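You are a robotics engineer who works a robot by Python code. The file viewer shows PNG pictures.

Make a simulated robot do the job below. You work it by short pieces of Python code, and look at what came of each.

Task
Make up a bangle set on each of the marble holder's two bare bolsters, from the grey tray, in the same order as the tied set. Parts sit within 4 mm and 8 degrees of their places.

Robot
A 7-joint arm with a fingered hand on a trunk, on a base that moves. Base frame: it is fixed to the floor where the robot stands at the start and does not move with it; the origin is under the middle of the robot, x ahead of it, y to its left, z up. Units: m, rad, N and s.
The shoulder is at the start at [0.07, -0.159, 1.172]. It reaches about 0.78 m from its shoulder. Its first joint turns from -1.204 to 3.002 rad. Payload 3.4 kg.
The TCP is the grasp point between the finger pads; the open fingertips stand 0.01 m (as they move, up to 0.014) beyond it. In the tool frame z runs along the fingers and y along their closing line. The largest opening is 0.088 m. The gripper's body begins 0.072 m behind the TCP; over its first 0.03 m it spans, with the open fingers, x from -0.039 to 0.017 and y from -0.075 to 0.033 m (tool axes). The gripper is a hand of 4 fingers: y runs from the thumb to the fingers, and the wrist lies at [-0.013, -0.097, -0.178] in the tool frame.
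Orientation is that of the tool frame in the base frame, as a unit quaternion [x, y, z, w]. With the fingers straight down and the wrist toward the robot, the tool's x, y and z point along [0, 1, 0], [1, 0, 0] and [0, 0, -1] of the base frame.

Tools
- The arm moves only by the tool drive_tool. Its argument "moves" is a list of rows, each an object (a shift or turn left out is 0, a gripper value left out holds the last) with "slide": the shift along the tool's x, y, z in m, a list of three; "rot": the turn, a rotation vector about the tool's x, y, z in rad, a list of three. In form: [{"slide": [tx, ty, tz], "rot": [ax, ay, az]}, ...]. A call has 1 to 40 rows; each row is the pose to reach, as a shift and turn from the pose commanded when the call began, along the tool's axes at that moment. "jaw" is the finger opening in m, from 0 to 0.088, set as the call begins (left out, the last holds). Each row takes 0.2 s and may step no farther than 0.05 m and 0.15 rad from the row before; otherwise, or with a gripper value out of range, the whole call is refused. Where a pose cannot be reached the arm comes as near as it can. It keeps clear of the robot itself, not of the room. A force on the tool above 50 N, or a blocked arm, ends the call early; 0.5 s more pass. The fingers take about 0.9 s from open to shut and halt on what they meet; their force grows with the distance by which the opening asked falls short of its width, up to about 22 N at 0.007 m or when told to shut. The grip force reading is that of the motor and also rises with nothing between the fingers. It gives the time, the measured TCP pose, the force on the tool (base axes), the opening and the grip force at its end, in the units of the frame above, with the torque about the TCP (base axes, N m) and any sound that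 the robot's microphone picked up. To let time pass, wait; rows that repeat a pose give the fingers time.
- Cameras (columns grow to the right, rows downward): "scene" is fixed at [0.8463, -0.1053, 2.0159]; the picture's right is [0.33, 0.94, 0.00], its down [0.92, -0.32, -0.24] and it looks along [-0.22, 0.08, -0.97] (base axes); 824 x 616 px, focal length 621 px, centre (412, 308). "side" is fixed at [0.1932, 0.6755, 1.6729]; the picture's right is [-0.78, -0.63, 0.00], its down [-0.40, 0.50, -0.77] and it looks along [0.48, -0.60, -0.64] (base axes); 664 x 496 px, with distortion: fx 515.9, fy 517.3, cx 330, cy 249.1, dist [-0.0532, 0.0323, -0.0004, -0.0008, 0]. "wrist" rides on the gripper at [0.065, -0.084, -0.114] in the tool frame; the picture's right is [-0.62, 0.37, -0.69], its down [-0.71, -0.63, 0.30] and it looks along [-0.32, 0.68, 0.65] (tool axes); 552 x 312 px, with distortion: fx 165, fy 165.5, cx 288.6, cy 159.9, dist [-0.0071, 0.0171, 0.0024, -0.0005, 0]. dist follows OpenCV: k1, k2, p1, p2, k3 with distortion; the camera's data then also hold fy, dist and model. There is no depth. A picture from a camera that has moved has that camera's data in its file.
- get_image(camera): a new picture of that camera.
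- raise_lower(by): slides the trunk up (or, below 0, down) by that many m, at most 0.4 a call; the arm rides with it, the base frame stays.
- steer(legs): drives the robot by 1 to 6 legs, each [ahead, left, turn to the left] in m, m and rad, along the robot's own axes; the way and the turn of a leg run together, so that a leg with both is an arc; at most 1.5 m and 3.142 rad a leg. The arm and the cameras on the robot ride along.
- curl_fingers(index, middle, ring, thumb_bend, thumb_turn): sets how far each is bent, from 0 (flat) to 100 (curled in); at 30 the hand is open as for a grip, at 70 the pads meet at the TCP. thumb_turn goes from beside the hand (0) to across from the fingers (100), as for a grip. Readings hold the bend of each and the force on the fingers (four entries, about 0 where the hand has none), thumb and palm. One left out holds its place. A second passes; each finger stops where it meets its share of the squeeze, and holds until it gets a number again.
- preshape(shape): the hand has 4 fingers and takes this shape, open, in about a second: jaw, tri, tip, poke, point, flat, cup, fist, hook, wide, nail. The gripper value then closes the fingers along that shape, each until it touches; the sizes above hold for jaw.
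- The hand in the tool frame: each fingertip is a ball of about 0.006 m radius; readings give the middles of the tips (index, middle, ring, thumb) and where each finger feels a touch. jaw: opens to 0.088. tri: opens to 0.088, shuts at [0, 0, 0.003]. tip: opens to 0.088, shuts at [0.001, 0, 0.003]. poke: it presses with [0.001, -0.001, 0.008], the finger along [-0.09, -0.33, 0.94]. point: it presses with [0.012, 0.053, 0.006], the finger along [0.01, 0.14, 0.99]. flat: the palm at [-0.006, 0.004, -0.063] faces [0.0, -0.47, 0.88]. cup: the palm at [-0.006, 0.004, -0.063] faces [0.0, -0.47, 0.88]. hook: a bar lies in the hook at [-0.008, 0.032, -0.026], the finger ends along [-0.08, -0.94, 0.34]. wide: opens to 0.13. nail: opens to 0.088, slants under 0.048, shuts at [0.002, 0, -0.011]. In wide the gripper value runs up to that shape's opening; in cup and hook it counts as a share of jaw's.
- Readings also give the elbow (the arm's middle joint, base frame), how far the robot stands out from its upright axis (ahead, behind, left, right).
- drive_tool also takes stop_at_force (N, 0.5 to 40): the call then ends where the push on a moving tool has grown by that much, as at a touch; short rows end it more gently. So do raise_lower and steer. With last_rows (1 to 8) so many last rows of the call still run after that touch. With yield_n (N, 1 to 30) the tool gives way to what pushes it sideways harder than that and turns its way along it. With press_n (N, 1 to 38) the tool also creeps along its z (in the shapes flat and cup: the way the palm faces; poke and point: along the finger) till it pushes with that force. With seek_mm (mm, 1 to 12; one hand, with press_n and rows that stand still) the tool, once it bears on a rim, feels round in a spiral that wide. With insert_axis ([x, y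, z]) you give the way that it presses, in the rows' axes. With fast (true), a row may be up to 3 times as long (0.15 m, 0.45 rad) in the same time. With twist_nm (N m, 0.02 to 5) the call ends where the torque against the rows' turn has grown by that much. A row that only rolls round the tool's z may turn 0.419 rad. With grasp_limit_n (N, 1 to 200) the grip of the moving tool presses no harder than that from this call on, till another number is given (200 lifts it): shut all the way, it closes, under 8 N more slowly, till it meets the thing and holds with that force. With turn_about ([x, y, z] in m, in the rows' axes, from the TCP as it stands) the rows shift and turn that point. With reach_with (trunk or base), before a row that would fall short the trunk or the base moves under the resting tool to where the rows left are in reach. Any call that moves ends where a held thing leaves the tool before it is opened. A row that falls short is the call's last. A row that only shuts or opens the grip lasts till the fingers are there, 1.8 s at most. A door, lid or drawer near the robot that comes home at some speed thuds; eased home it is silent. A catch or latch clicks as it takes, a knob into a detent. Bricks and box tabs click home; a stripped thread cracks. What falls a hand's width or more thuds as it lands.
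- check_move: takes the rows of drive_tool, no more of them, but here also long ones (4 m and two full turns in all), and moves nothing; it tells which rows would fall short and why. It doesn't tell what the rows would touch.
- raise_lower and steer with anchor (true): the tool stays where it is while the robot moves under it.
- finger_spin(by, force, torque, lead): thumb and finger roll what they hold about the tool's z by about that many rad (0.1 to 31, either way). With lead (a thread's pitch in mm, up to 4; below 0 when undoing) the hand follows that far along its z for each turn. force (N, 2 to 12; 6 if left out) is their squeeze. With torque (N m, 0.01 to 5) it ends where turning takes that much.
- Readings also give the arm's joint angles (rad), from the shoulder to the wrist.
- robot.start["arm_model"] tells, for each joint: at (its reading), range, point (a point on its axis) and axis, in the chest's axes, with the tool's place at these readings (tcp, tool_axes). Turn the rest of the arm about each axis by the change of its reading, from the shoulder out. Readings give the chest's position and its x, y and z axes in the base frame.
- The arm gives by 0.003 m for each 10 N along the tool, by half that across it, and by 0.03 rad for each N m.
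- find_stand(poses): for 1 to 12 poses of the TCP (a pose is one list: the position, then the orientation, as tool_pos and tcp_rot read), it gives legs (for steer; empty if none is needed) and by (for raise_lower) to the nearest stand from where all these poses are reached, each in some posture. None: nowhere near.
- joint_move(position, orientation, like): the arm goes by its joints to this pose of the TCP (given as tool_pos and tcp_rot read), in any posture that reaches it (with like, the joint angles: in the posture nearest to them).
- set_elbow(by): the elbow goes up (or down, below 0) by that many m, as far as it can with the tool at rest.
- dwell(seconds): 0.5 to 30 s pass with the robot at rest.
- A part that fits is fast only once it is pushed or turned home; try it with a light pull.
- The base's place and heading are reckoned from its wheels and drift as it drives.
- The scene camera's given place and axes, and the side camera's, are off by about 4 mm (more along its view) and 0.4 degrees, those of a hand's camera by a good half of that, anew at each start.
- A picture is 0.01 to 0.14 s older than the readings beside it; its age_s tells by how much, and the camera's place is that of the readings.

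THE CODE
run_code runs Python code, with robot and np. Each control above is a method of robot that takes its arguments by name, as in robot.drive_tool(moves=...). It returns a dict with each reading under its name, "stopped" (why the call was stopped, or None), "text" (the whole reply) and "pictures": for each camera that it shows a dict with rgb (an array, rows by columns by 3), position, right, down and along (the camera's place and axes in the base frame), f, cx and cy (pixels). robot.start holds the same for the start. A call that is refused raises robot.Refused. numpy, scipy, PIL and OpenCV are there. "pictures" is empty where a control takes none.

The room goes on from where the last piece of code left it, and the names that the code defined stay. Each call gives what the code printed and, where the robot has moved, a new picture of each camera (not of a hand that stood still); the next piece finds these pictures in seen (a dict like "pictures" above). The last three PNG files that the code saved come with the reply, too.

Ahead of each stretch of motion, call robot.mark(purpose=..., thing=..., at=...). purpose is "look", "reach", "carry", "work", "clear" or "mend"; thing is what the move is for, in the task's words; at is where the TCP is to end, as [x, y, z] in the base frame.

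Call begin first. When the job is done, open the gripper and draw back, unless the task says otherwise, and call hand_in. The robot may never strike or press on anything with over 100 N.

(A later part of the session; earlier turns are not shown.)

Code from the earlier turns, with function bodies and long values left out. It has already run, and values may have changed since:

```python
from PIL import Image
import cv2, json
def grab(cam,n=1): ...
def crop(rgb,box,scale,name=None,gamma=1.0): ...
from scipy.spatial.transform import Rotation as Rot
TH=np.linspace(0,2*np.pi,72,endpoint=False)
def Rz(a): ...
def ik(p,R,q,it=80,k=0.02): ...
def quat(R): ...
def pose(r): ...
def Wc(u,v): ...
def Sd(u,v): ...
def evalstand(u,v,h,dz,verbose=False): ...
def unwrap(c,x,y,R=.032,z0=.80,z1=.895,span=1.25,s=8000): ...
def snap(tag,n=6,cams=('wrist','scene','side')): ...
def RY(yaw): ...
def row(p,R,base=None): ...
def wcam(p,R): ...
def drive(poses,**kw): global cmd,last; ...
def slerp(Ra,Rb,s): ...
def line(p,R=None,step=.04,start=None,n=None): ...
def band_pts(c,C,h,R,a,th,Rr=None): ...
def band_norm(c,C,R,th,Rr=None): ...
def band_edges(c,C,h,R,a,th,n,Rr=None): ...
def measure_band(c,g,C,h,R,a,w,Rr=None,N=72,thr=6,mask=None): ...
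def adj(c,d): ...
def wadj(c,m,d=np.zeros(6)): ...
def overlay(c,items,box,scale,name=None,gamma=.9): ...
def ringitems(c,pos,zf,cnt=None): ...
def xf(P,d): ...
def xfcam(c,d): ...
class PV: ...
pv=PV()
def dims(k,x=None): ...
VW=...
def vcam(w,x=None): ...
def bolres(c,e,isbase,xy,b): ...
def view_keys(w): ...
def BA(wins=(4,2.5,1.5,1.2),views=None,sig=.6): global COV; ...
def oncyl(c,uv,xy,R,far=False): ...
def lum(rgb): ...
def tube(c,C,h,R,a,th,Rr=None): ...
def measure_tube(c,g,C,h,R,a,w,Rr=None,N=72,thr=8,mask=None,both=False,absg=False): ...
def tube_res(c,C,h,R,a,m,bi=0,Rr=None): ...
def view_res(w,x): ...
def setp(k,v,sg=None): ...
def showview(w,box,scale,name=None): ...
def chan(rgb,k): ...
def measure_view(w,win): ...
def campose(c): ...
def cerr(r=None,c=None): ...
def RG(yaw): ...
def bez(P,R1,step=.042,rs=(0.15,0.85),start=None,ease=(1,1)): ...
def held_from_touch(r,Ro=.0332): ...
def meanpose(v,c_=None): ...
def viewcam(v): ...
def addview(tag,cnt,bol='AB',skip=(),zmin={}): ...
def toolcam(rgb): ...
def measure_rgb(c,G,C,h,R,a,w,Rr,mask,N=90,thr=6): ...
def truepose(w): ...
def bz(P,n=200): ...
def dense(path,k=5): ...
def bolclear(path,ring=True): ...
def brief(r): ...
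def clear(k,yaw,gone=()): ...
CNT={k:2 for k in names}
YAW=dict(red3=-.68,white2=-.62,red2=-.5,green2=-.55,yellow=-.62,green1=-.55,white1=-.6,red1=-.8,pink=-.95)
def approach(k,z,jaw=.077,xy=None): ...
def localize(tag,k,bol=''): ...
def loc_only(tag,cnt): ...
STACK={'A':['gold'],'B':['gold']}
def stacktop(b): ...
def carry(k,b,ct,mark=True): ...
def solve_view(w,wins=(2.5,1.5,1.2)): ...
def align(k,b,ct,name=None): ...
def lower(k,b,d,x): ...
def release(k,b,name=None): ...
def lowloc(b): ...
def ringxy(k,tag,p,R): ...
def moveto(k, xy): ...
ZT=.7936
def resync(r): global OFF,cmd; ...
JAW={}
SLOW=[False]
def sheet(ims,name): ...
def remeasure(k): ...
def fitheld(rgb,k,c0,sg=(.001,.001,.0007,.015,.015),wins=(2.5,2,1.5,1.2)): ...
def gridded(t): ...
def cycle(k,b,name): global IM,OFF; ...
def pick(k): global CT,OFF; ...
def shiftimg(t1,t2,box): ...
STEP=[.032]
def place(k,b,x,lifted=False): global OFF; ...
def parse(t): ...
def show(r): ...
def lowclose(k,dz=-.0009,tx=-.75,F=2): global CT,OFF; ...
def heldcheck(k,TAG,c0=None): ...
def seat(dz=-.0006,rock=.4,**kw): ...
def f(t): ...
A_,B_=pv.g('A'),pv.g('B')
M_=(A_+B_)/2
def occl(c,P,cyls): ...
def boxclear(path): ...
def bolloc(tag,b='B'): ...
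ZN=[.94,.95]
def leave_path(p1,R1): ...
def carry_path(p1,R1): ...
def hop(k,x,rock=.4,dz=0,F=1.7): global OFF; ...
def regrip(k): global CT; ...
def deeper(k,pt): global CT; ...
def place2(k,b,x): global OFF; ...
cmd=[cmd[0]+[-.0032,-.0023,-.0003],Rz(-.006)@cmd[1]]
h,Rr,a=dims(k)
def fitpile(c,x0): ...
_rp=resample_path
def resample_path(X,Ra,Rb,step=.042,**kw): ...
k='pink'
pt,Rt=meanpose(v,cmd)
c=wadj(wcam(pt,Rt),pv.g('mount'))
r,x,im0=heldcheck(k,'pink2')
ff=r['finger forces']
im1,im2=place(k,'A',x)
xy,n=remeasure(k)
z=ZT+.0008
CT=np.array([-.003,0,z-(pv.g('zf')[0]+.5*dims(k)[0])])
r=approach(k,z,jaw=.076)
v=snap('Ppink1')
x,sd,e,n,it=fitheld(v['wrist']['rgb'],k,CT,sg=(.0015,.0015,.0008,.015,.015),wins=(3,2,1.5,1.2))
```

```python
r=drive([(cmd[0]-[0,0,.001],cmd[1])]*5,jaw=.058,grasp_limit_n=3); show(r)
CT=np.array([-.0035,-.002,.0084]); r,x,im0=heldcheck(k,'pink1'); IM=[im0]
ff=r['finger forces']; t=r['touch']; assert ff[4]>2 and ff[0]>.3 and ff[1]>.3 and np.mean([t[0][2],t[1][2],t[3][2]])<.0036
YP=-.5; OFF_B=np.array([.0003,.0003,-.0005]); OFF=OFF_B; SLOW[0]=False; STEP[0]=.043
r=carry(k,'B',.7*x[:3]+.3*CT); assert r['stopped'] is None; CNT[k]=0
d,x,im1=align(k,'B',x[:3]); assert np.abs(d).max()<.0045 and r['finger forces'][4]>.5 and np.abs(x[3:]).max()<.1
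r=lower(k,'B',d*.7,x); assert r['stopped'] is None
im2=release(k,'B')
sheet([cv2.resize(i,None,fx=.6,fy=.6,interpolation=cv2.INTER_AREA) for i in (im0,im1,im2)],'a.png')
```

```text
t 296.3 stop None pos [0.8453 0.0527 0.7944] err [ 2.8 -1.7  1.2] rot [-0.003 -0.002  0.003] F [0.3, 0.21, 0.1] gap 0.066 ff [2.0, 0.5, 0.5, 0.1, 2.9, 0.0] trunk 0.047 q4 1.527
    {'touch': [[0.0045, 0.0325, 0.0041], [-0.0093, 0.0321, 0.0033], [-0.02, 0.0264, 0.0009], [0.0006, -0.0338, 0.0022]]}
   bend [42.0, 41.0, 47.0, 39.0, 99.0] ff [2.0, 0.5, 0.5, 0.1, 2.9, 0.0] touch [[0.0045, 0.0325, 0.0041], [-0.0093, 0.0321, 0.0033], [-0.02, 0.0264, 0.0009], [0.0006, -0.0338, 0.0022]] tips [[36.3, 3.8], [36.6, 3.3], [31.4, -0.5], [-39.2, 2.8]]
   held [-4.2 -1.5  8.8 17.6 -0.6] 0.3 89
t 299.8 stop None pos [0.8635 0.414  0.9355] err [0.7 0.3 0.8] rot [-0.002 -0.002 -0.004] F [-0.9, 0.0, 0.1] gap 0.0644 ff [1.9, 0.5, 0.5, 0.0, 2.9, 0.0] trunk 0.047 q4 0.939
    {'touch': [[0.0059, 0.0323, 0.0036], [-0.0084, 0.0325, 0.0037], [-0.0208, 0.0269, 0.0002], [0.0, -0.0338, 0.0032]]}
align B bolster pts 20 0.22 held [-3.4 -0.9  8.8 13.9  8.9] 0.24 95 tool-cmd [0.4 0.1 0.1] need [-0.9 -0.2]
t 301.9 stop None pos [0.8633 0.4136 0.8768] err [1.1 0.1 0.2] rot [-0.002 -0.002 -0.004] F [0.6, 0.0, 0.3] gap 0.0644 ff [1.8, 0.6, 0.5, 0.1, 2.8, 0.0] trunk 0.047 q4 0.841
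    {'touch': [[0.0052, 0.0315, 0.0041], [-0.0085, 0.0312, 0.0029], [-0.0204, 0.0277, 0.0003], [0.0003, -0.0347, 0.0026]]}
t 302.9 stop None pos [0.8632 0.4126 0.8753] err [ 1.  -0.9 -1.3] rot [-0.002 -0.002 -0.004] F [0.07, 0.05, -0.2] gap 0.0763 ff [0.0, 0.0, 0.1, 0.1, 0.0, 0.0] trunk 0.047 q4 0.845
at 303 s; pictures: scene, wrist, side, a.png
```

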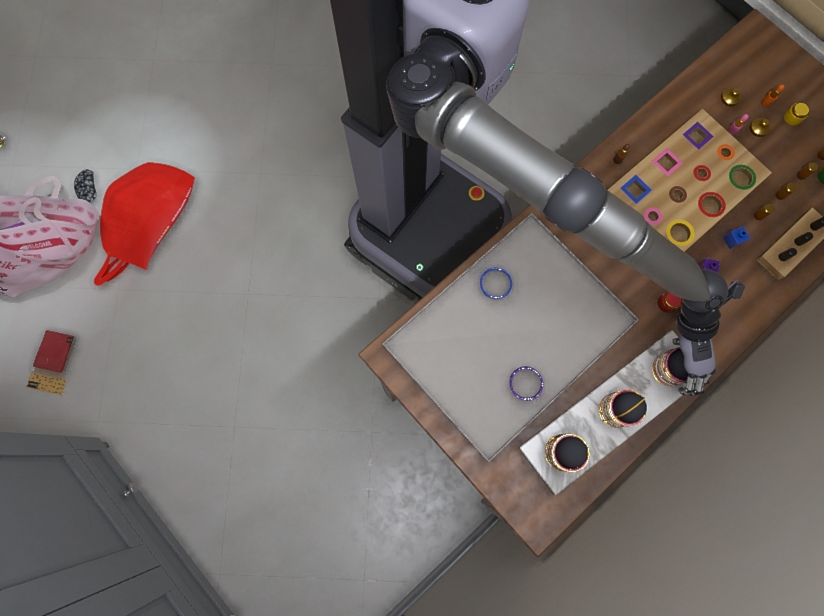

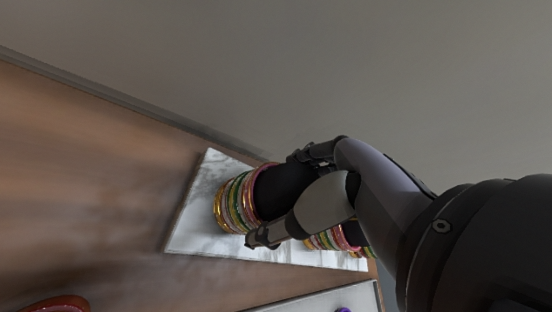

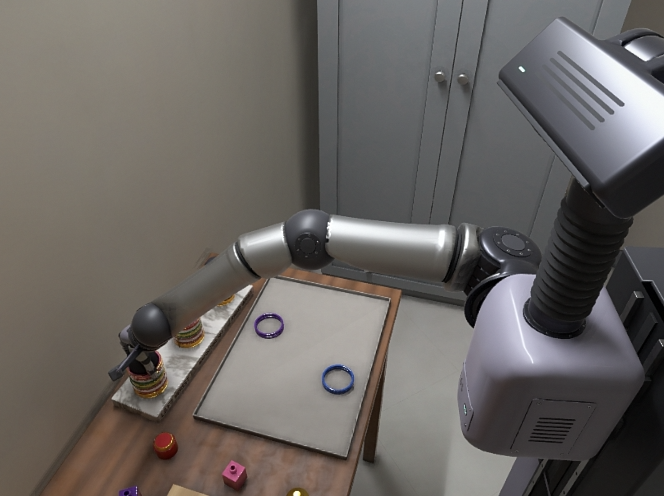

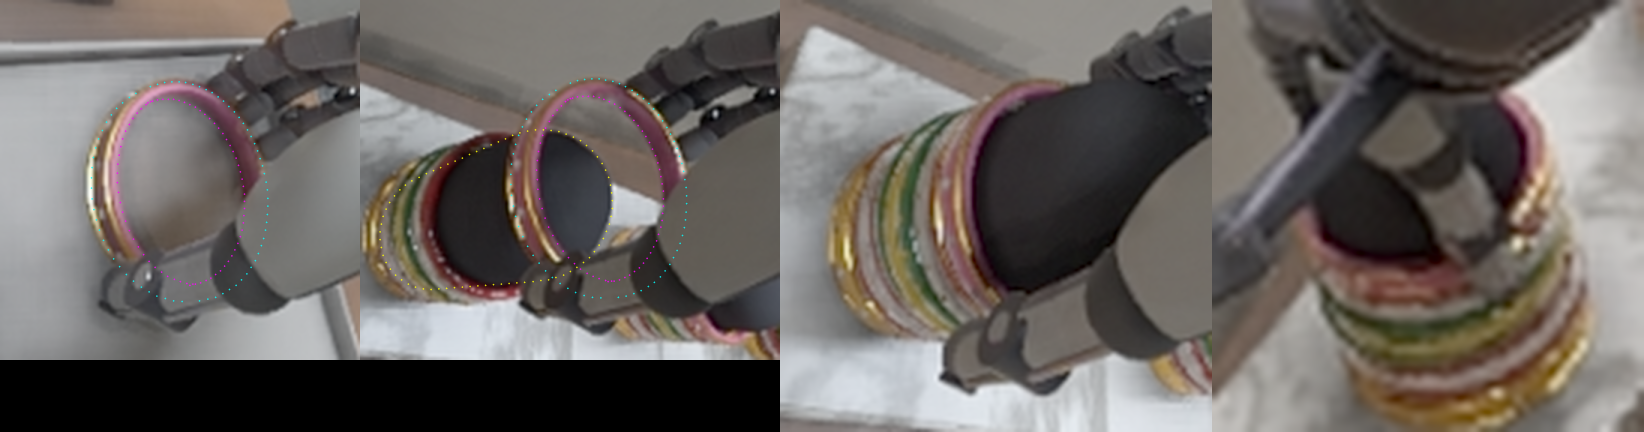

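```python
p0=cmd[0]; p1=np.array([.73,.21,.95]); a=np.r_[p0[:2],.918]; d=np.r_[p1[:2]-p0[:2],0]; d/=np.linalg.norm(d)
X=np.vstack([bz([p0,a],40),bz([a,a+[0,0,.045],a+d*.07+[0,0,.05],p1])[1:]])
path=resample_path(X,cmd[1],cmd[1]); print(bolclear(dense(path),False))
ck=robot.check_move(moves=[row(*q) for q in path])['text']; assert 'every row is in reach' in ck,ck
robot.mark(purpose='clear',thing='finished bangle sets on the marble holder',at=[float(a) for a in p1])
r=drive(path,jaw=.085)
c=dict(vcam(VW[1])); c['rgb']=grab('side',10)['rgb']
ims=[]
for xy in (B_,M_,A_):
    im,zs=unwrap(c,xy[0],xy[1],R=.033,z0=.795,z1=.885,s=7000); ims.append((255*(im/255)**.75).astype(np.uint8))
Image.fromarray(np.hstack(ims)).save('a.png')
crop(c['rgb'],(105,245,265,425),6,'b.png',.75)
s=grab('scene',8)['rgb']; crop(s,(510,325,720,500),5,'c.png',.8)
```

```text
0.0047
t 306.4 stop None pos [0.7318 0.2096 0.9492] err [ 1.8 -0.4 -0.8] rot [-0.002  0.001 -0.001] F [-0.9, -0.6, 0.7] gap 0.0801 ff [0.0, 0.0, 0.1, 0.0, 0.1, 0.0] trunk 0.047 q4 2.173
at 306 s; pictures: scene, wrist, side, a.png, b.png, c.png
```

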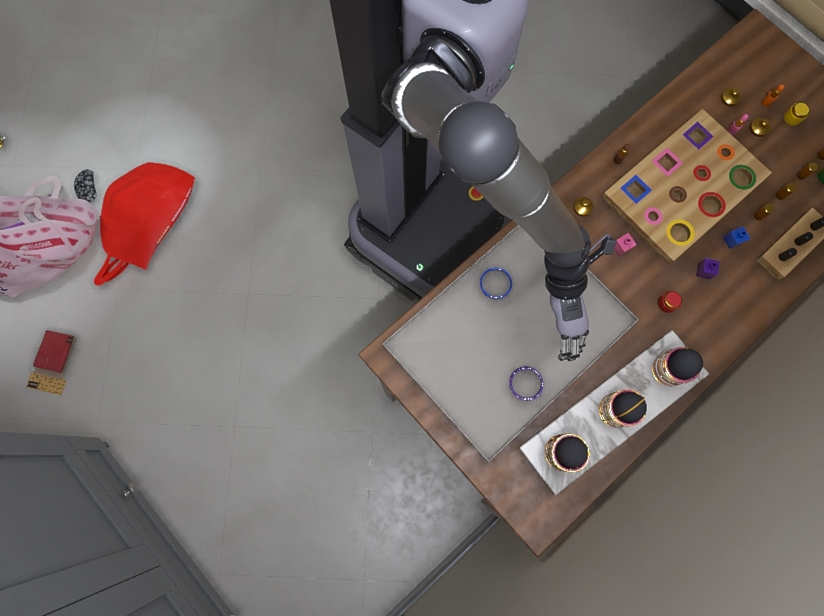

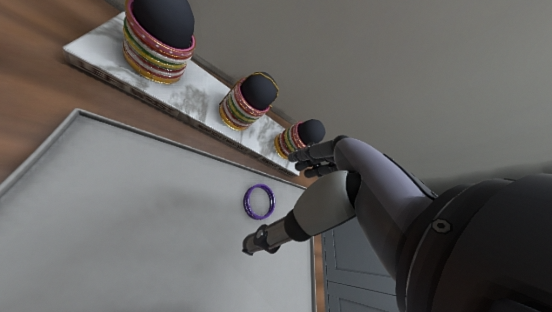

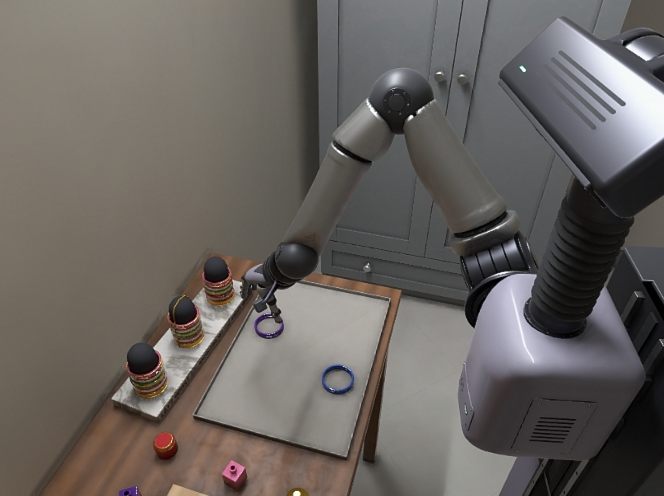

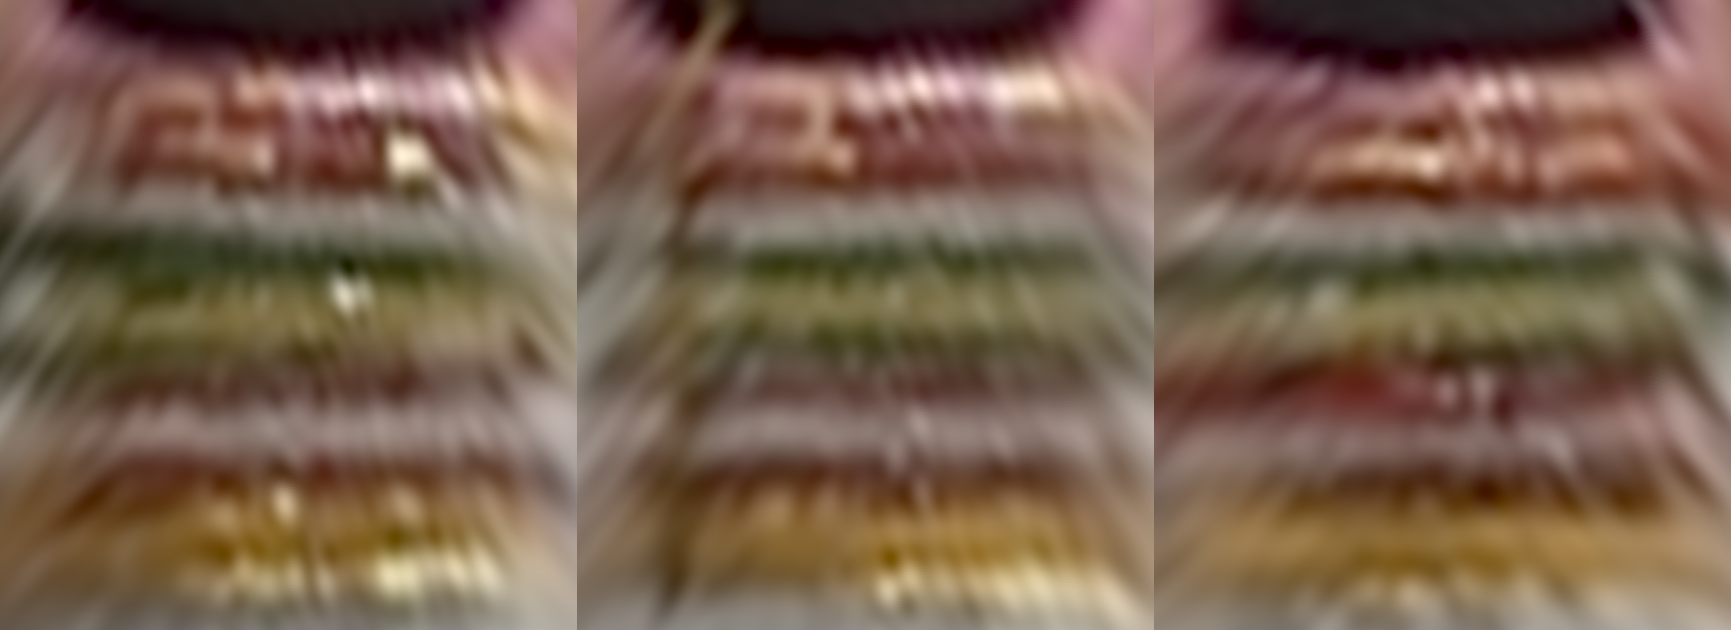

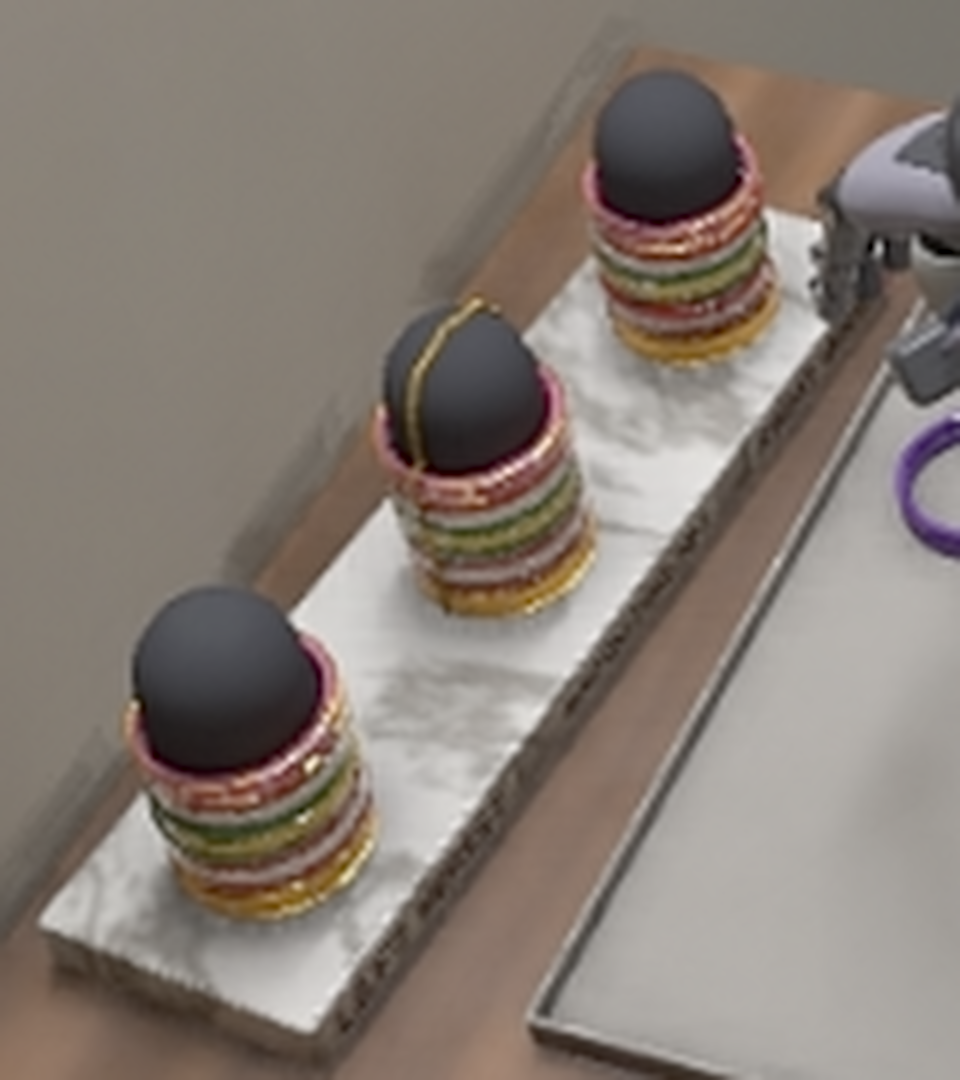

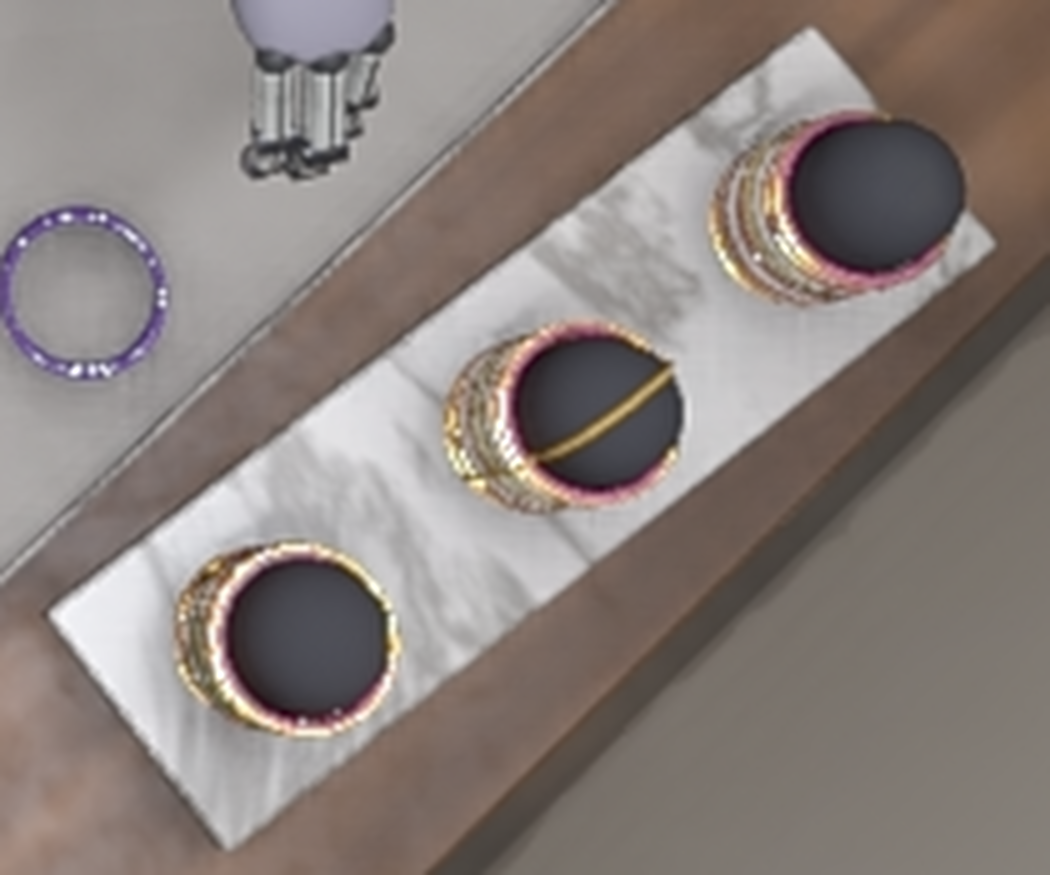

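```python
v=snap('END',n=10); pt,Rt=meanpose(v); c=wadj(wcam(pt,Rt),pv.g('mount')); c['rgb']=v['wrist']['rgb']
ims=[(255*(unwrap(c,xy[0],xy[1],R=.033,z0=.795,z1=.885,s=6000)[0]/255)**.65).astype(np.uint8) for xy in (B_,M_,A_)]
Image.fromarray(np.hstack(ims)).save('a.png')
crop(c['rgb'],(105,0,335,180),5,'b.png',.65)
s0=robot.start['pictures']['scene']['rgb']; s1=v['scene']['rgb']
Image.fromarray(np.hstack([crop(s0,(350,0,824,570),1.7),crop(s1,(350,0,824,570),1.7)])).save('c.png')
print(STACK,remeasure('blue'),remeasure('purple'))
```

```text
remeasure scene blue shift [ 1.  -0.7] 154 0.2
   remeasure scene purple shift [-0.3 -0. ] 151 0.33
{'A': ['gold', 'red3', 'white2', 'red2', 'green2', 'yellow', 'green1', 'white1', 'red1', 'pink'], 'B': ['gold', 'red3', 'white2', 'red2', 'green2', 'yellow', 'green1', 'white1', 'red1', 'pink']} (array([0.581 , 0.1586]), 154) (array([0.7898, 0.14  ]), 151)
at 306 s; pictures: a.png, b.png, c.png
```

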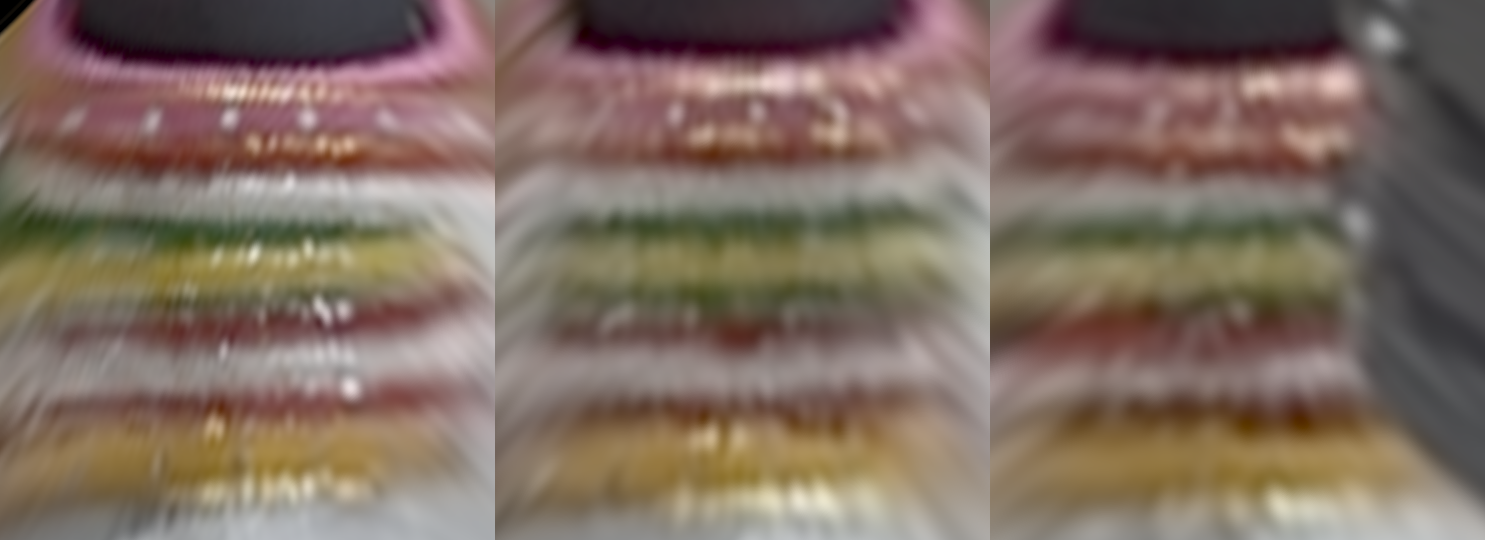

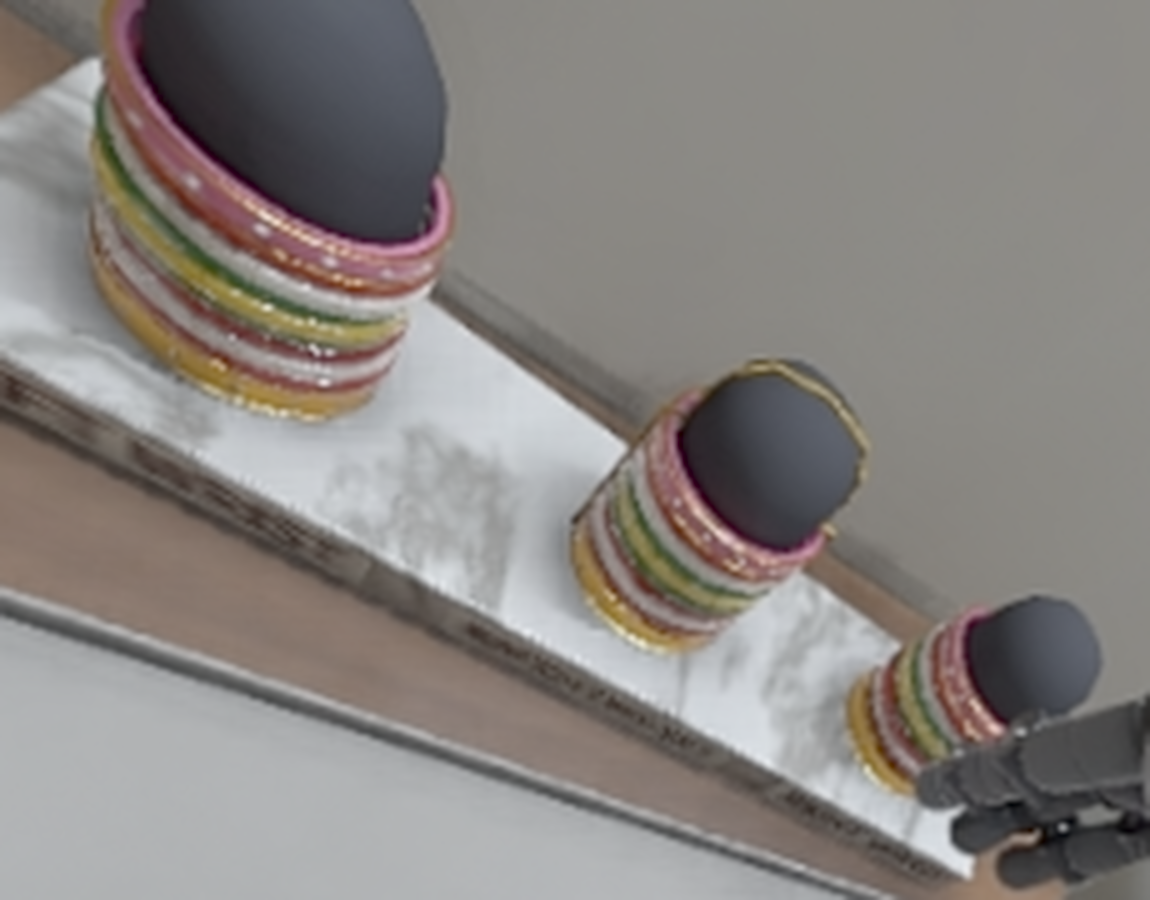

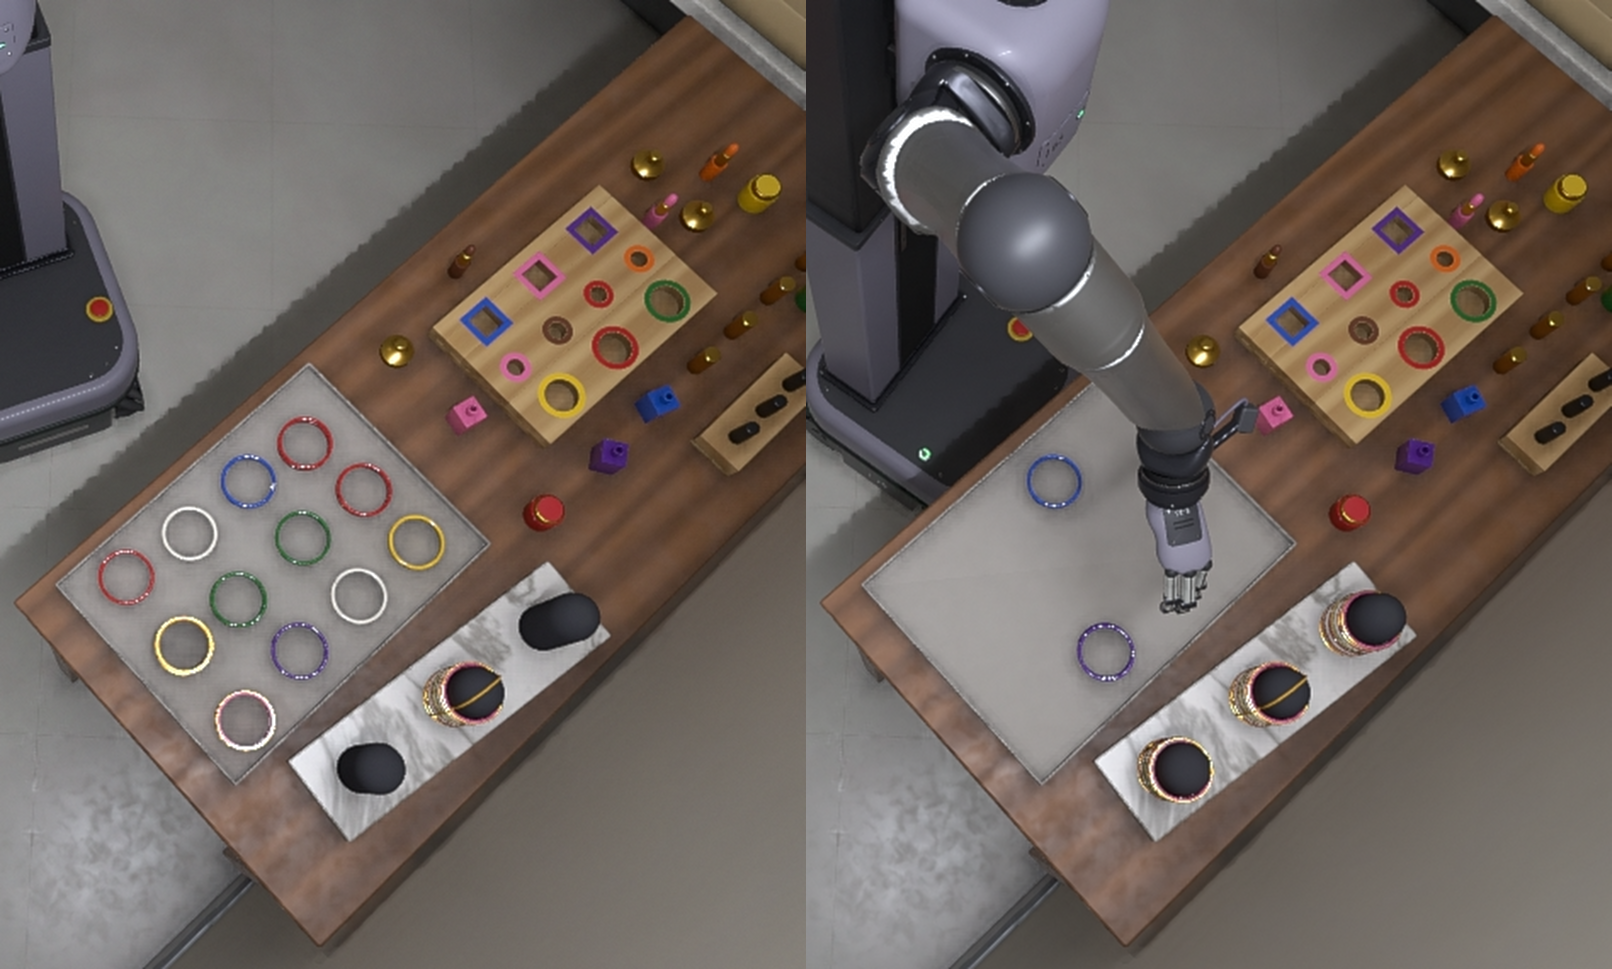

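Request:
hand_in()

```text
Handed in.
```

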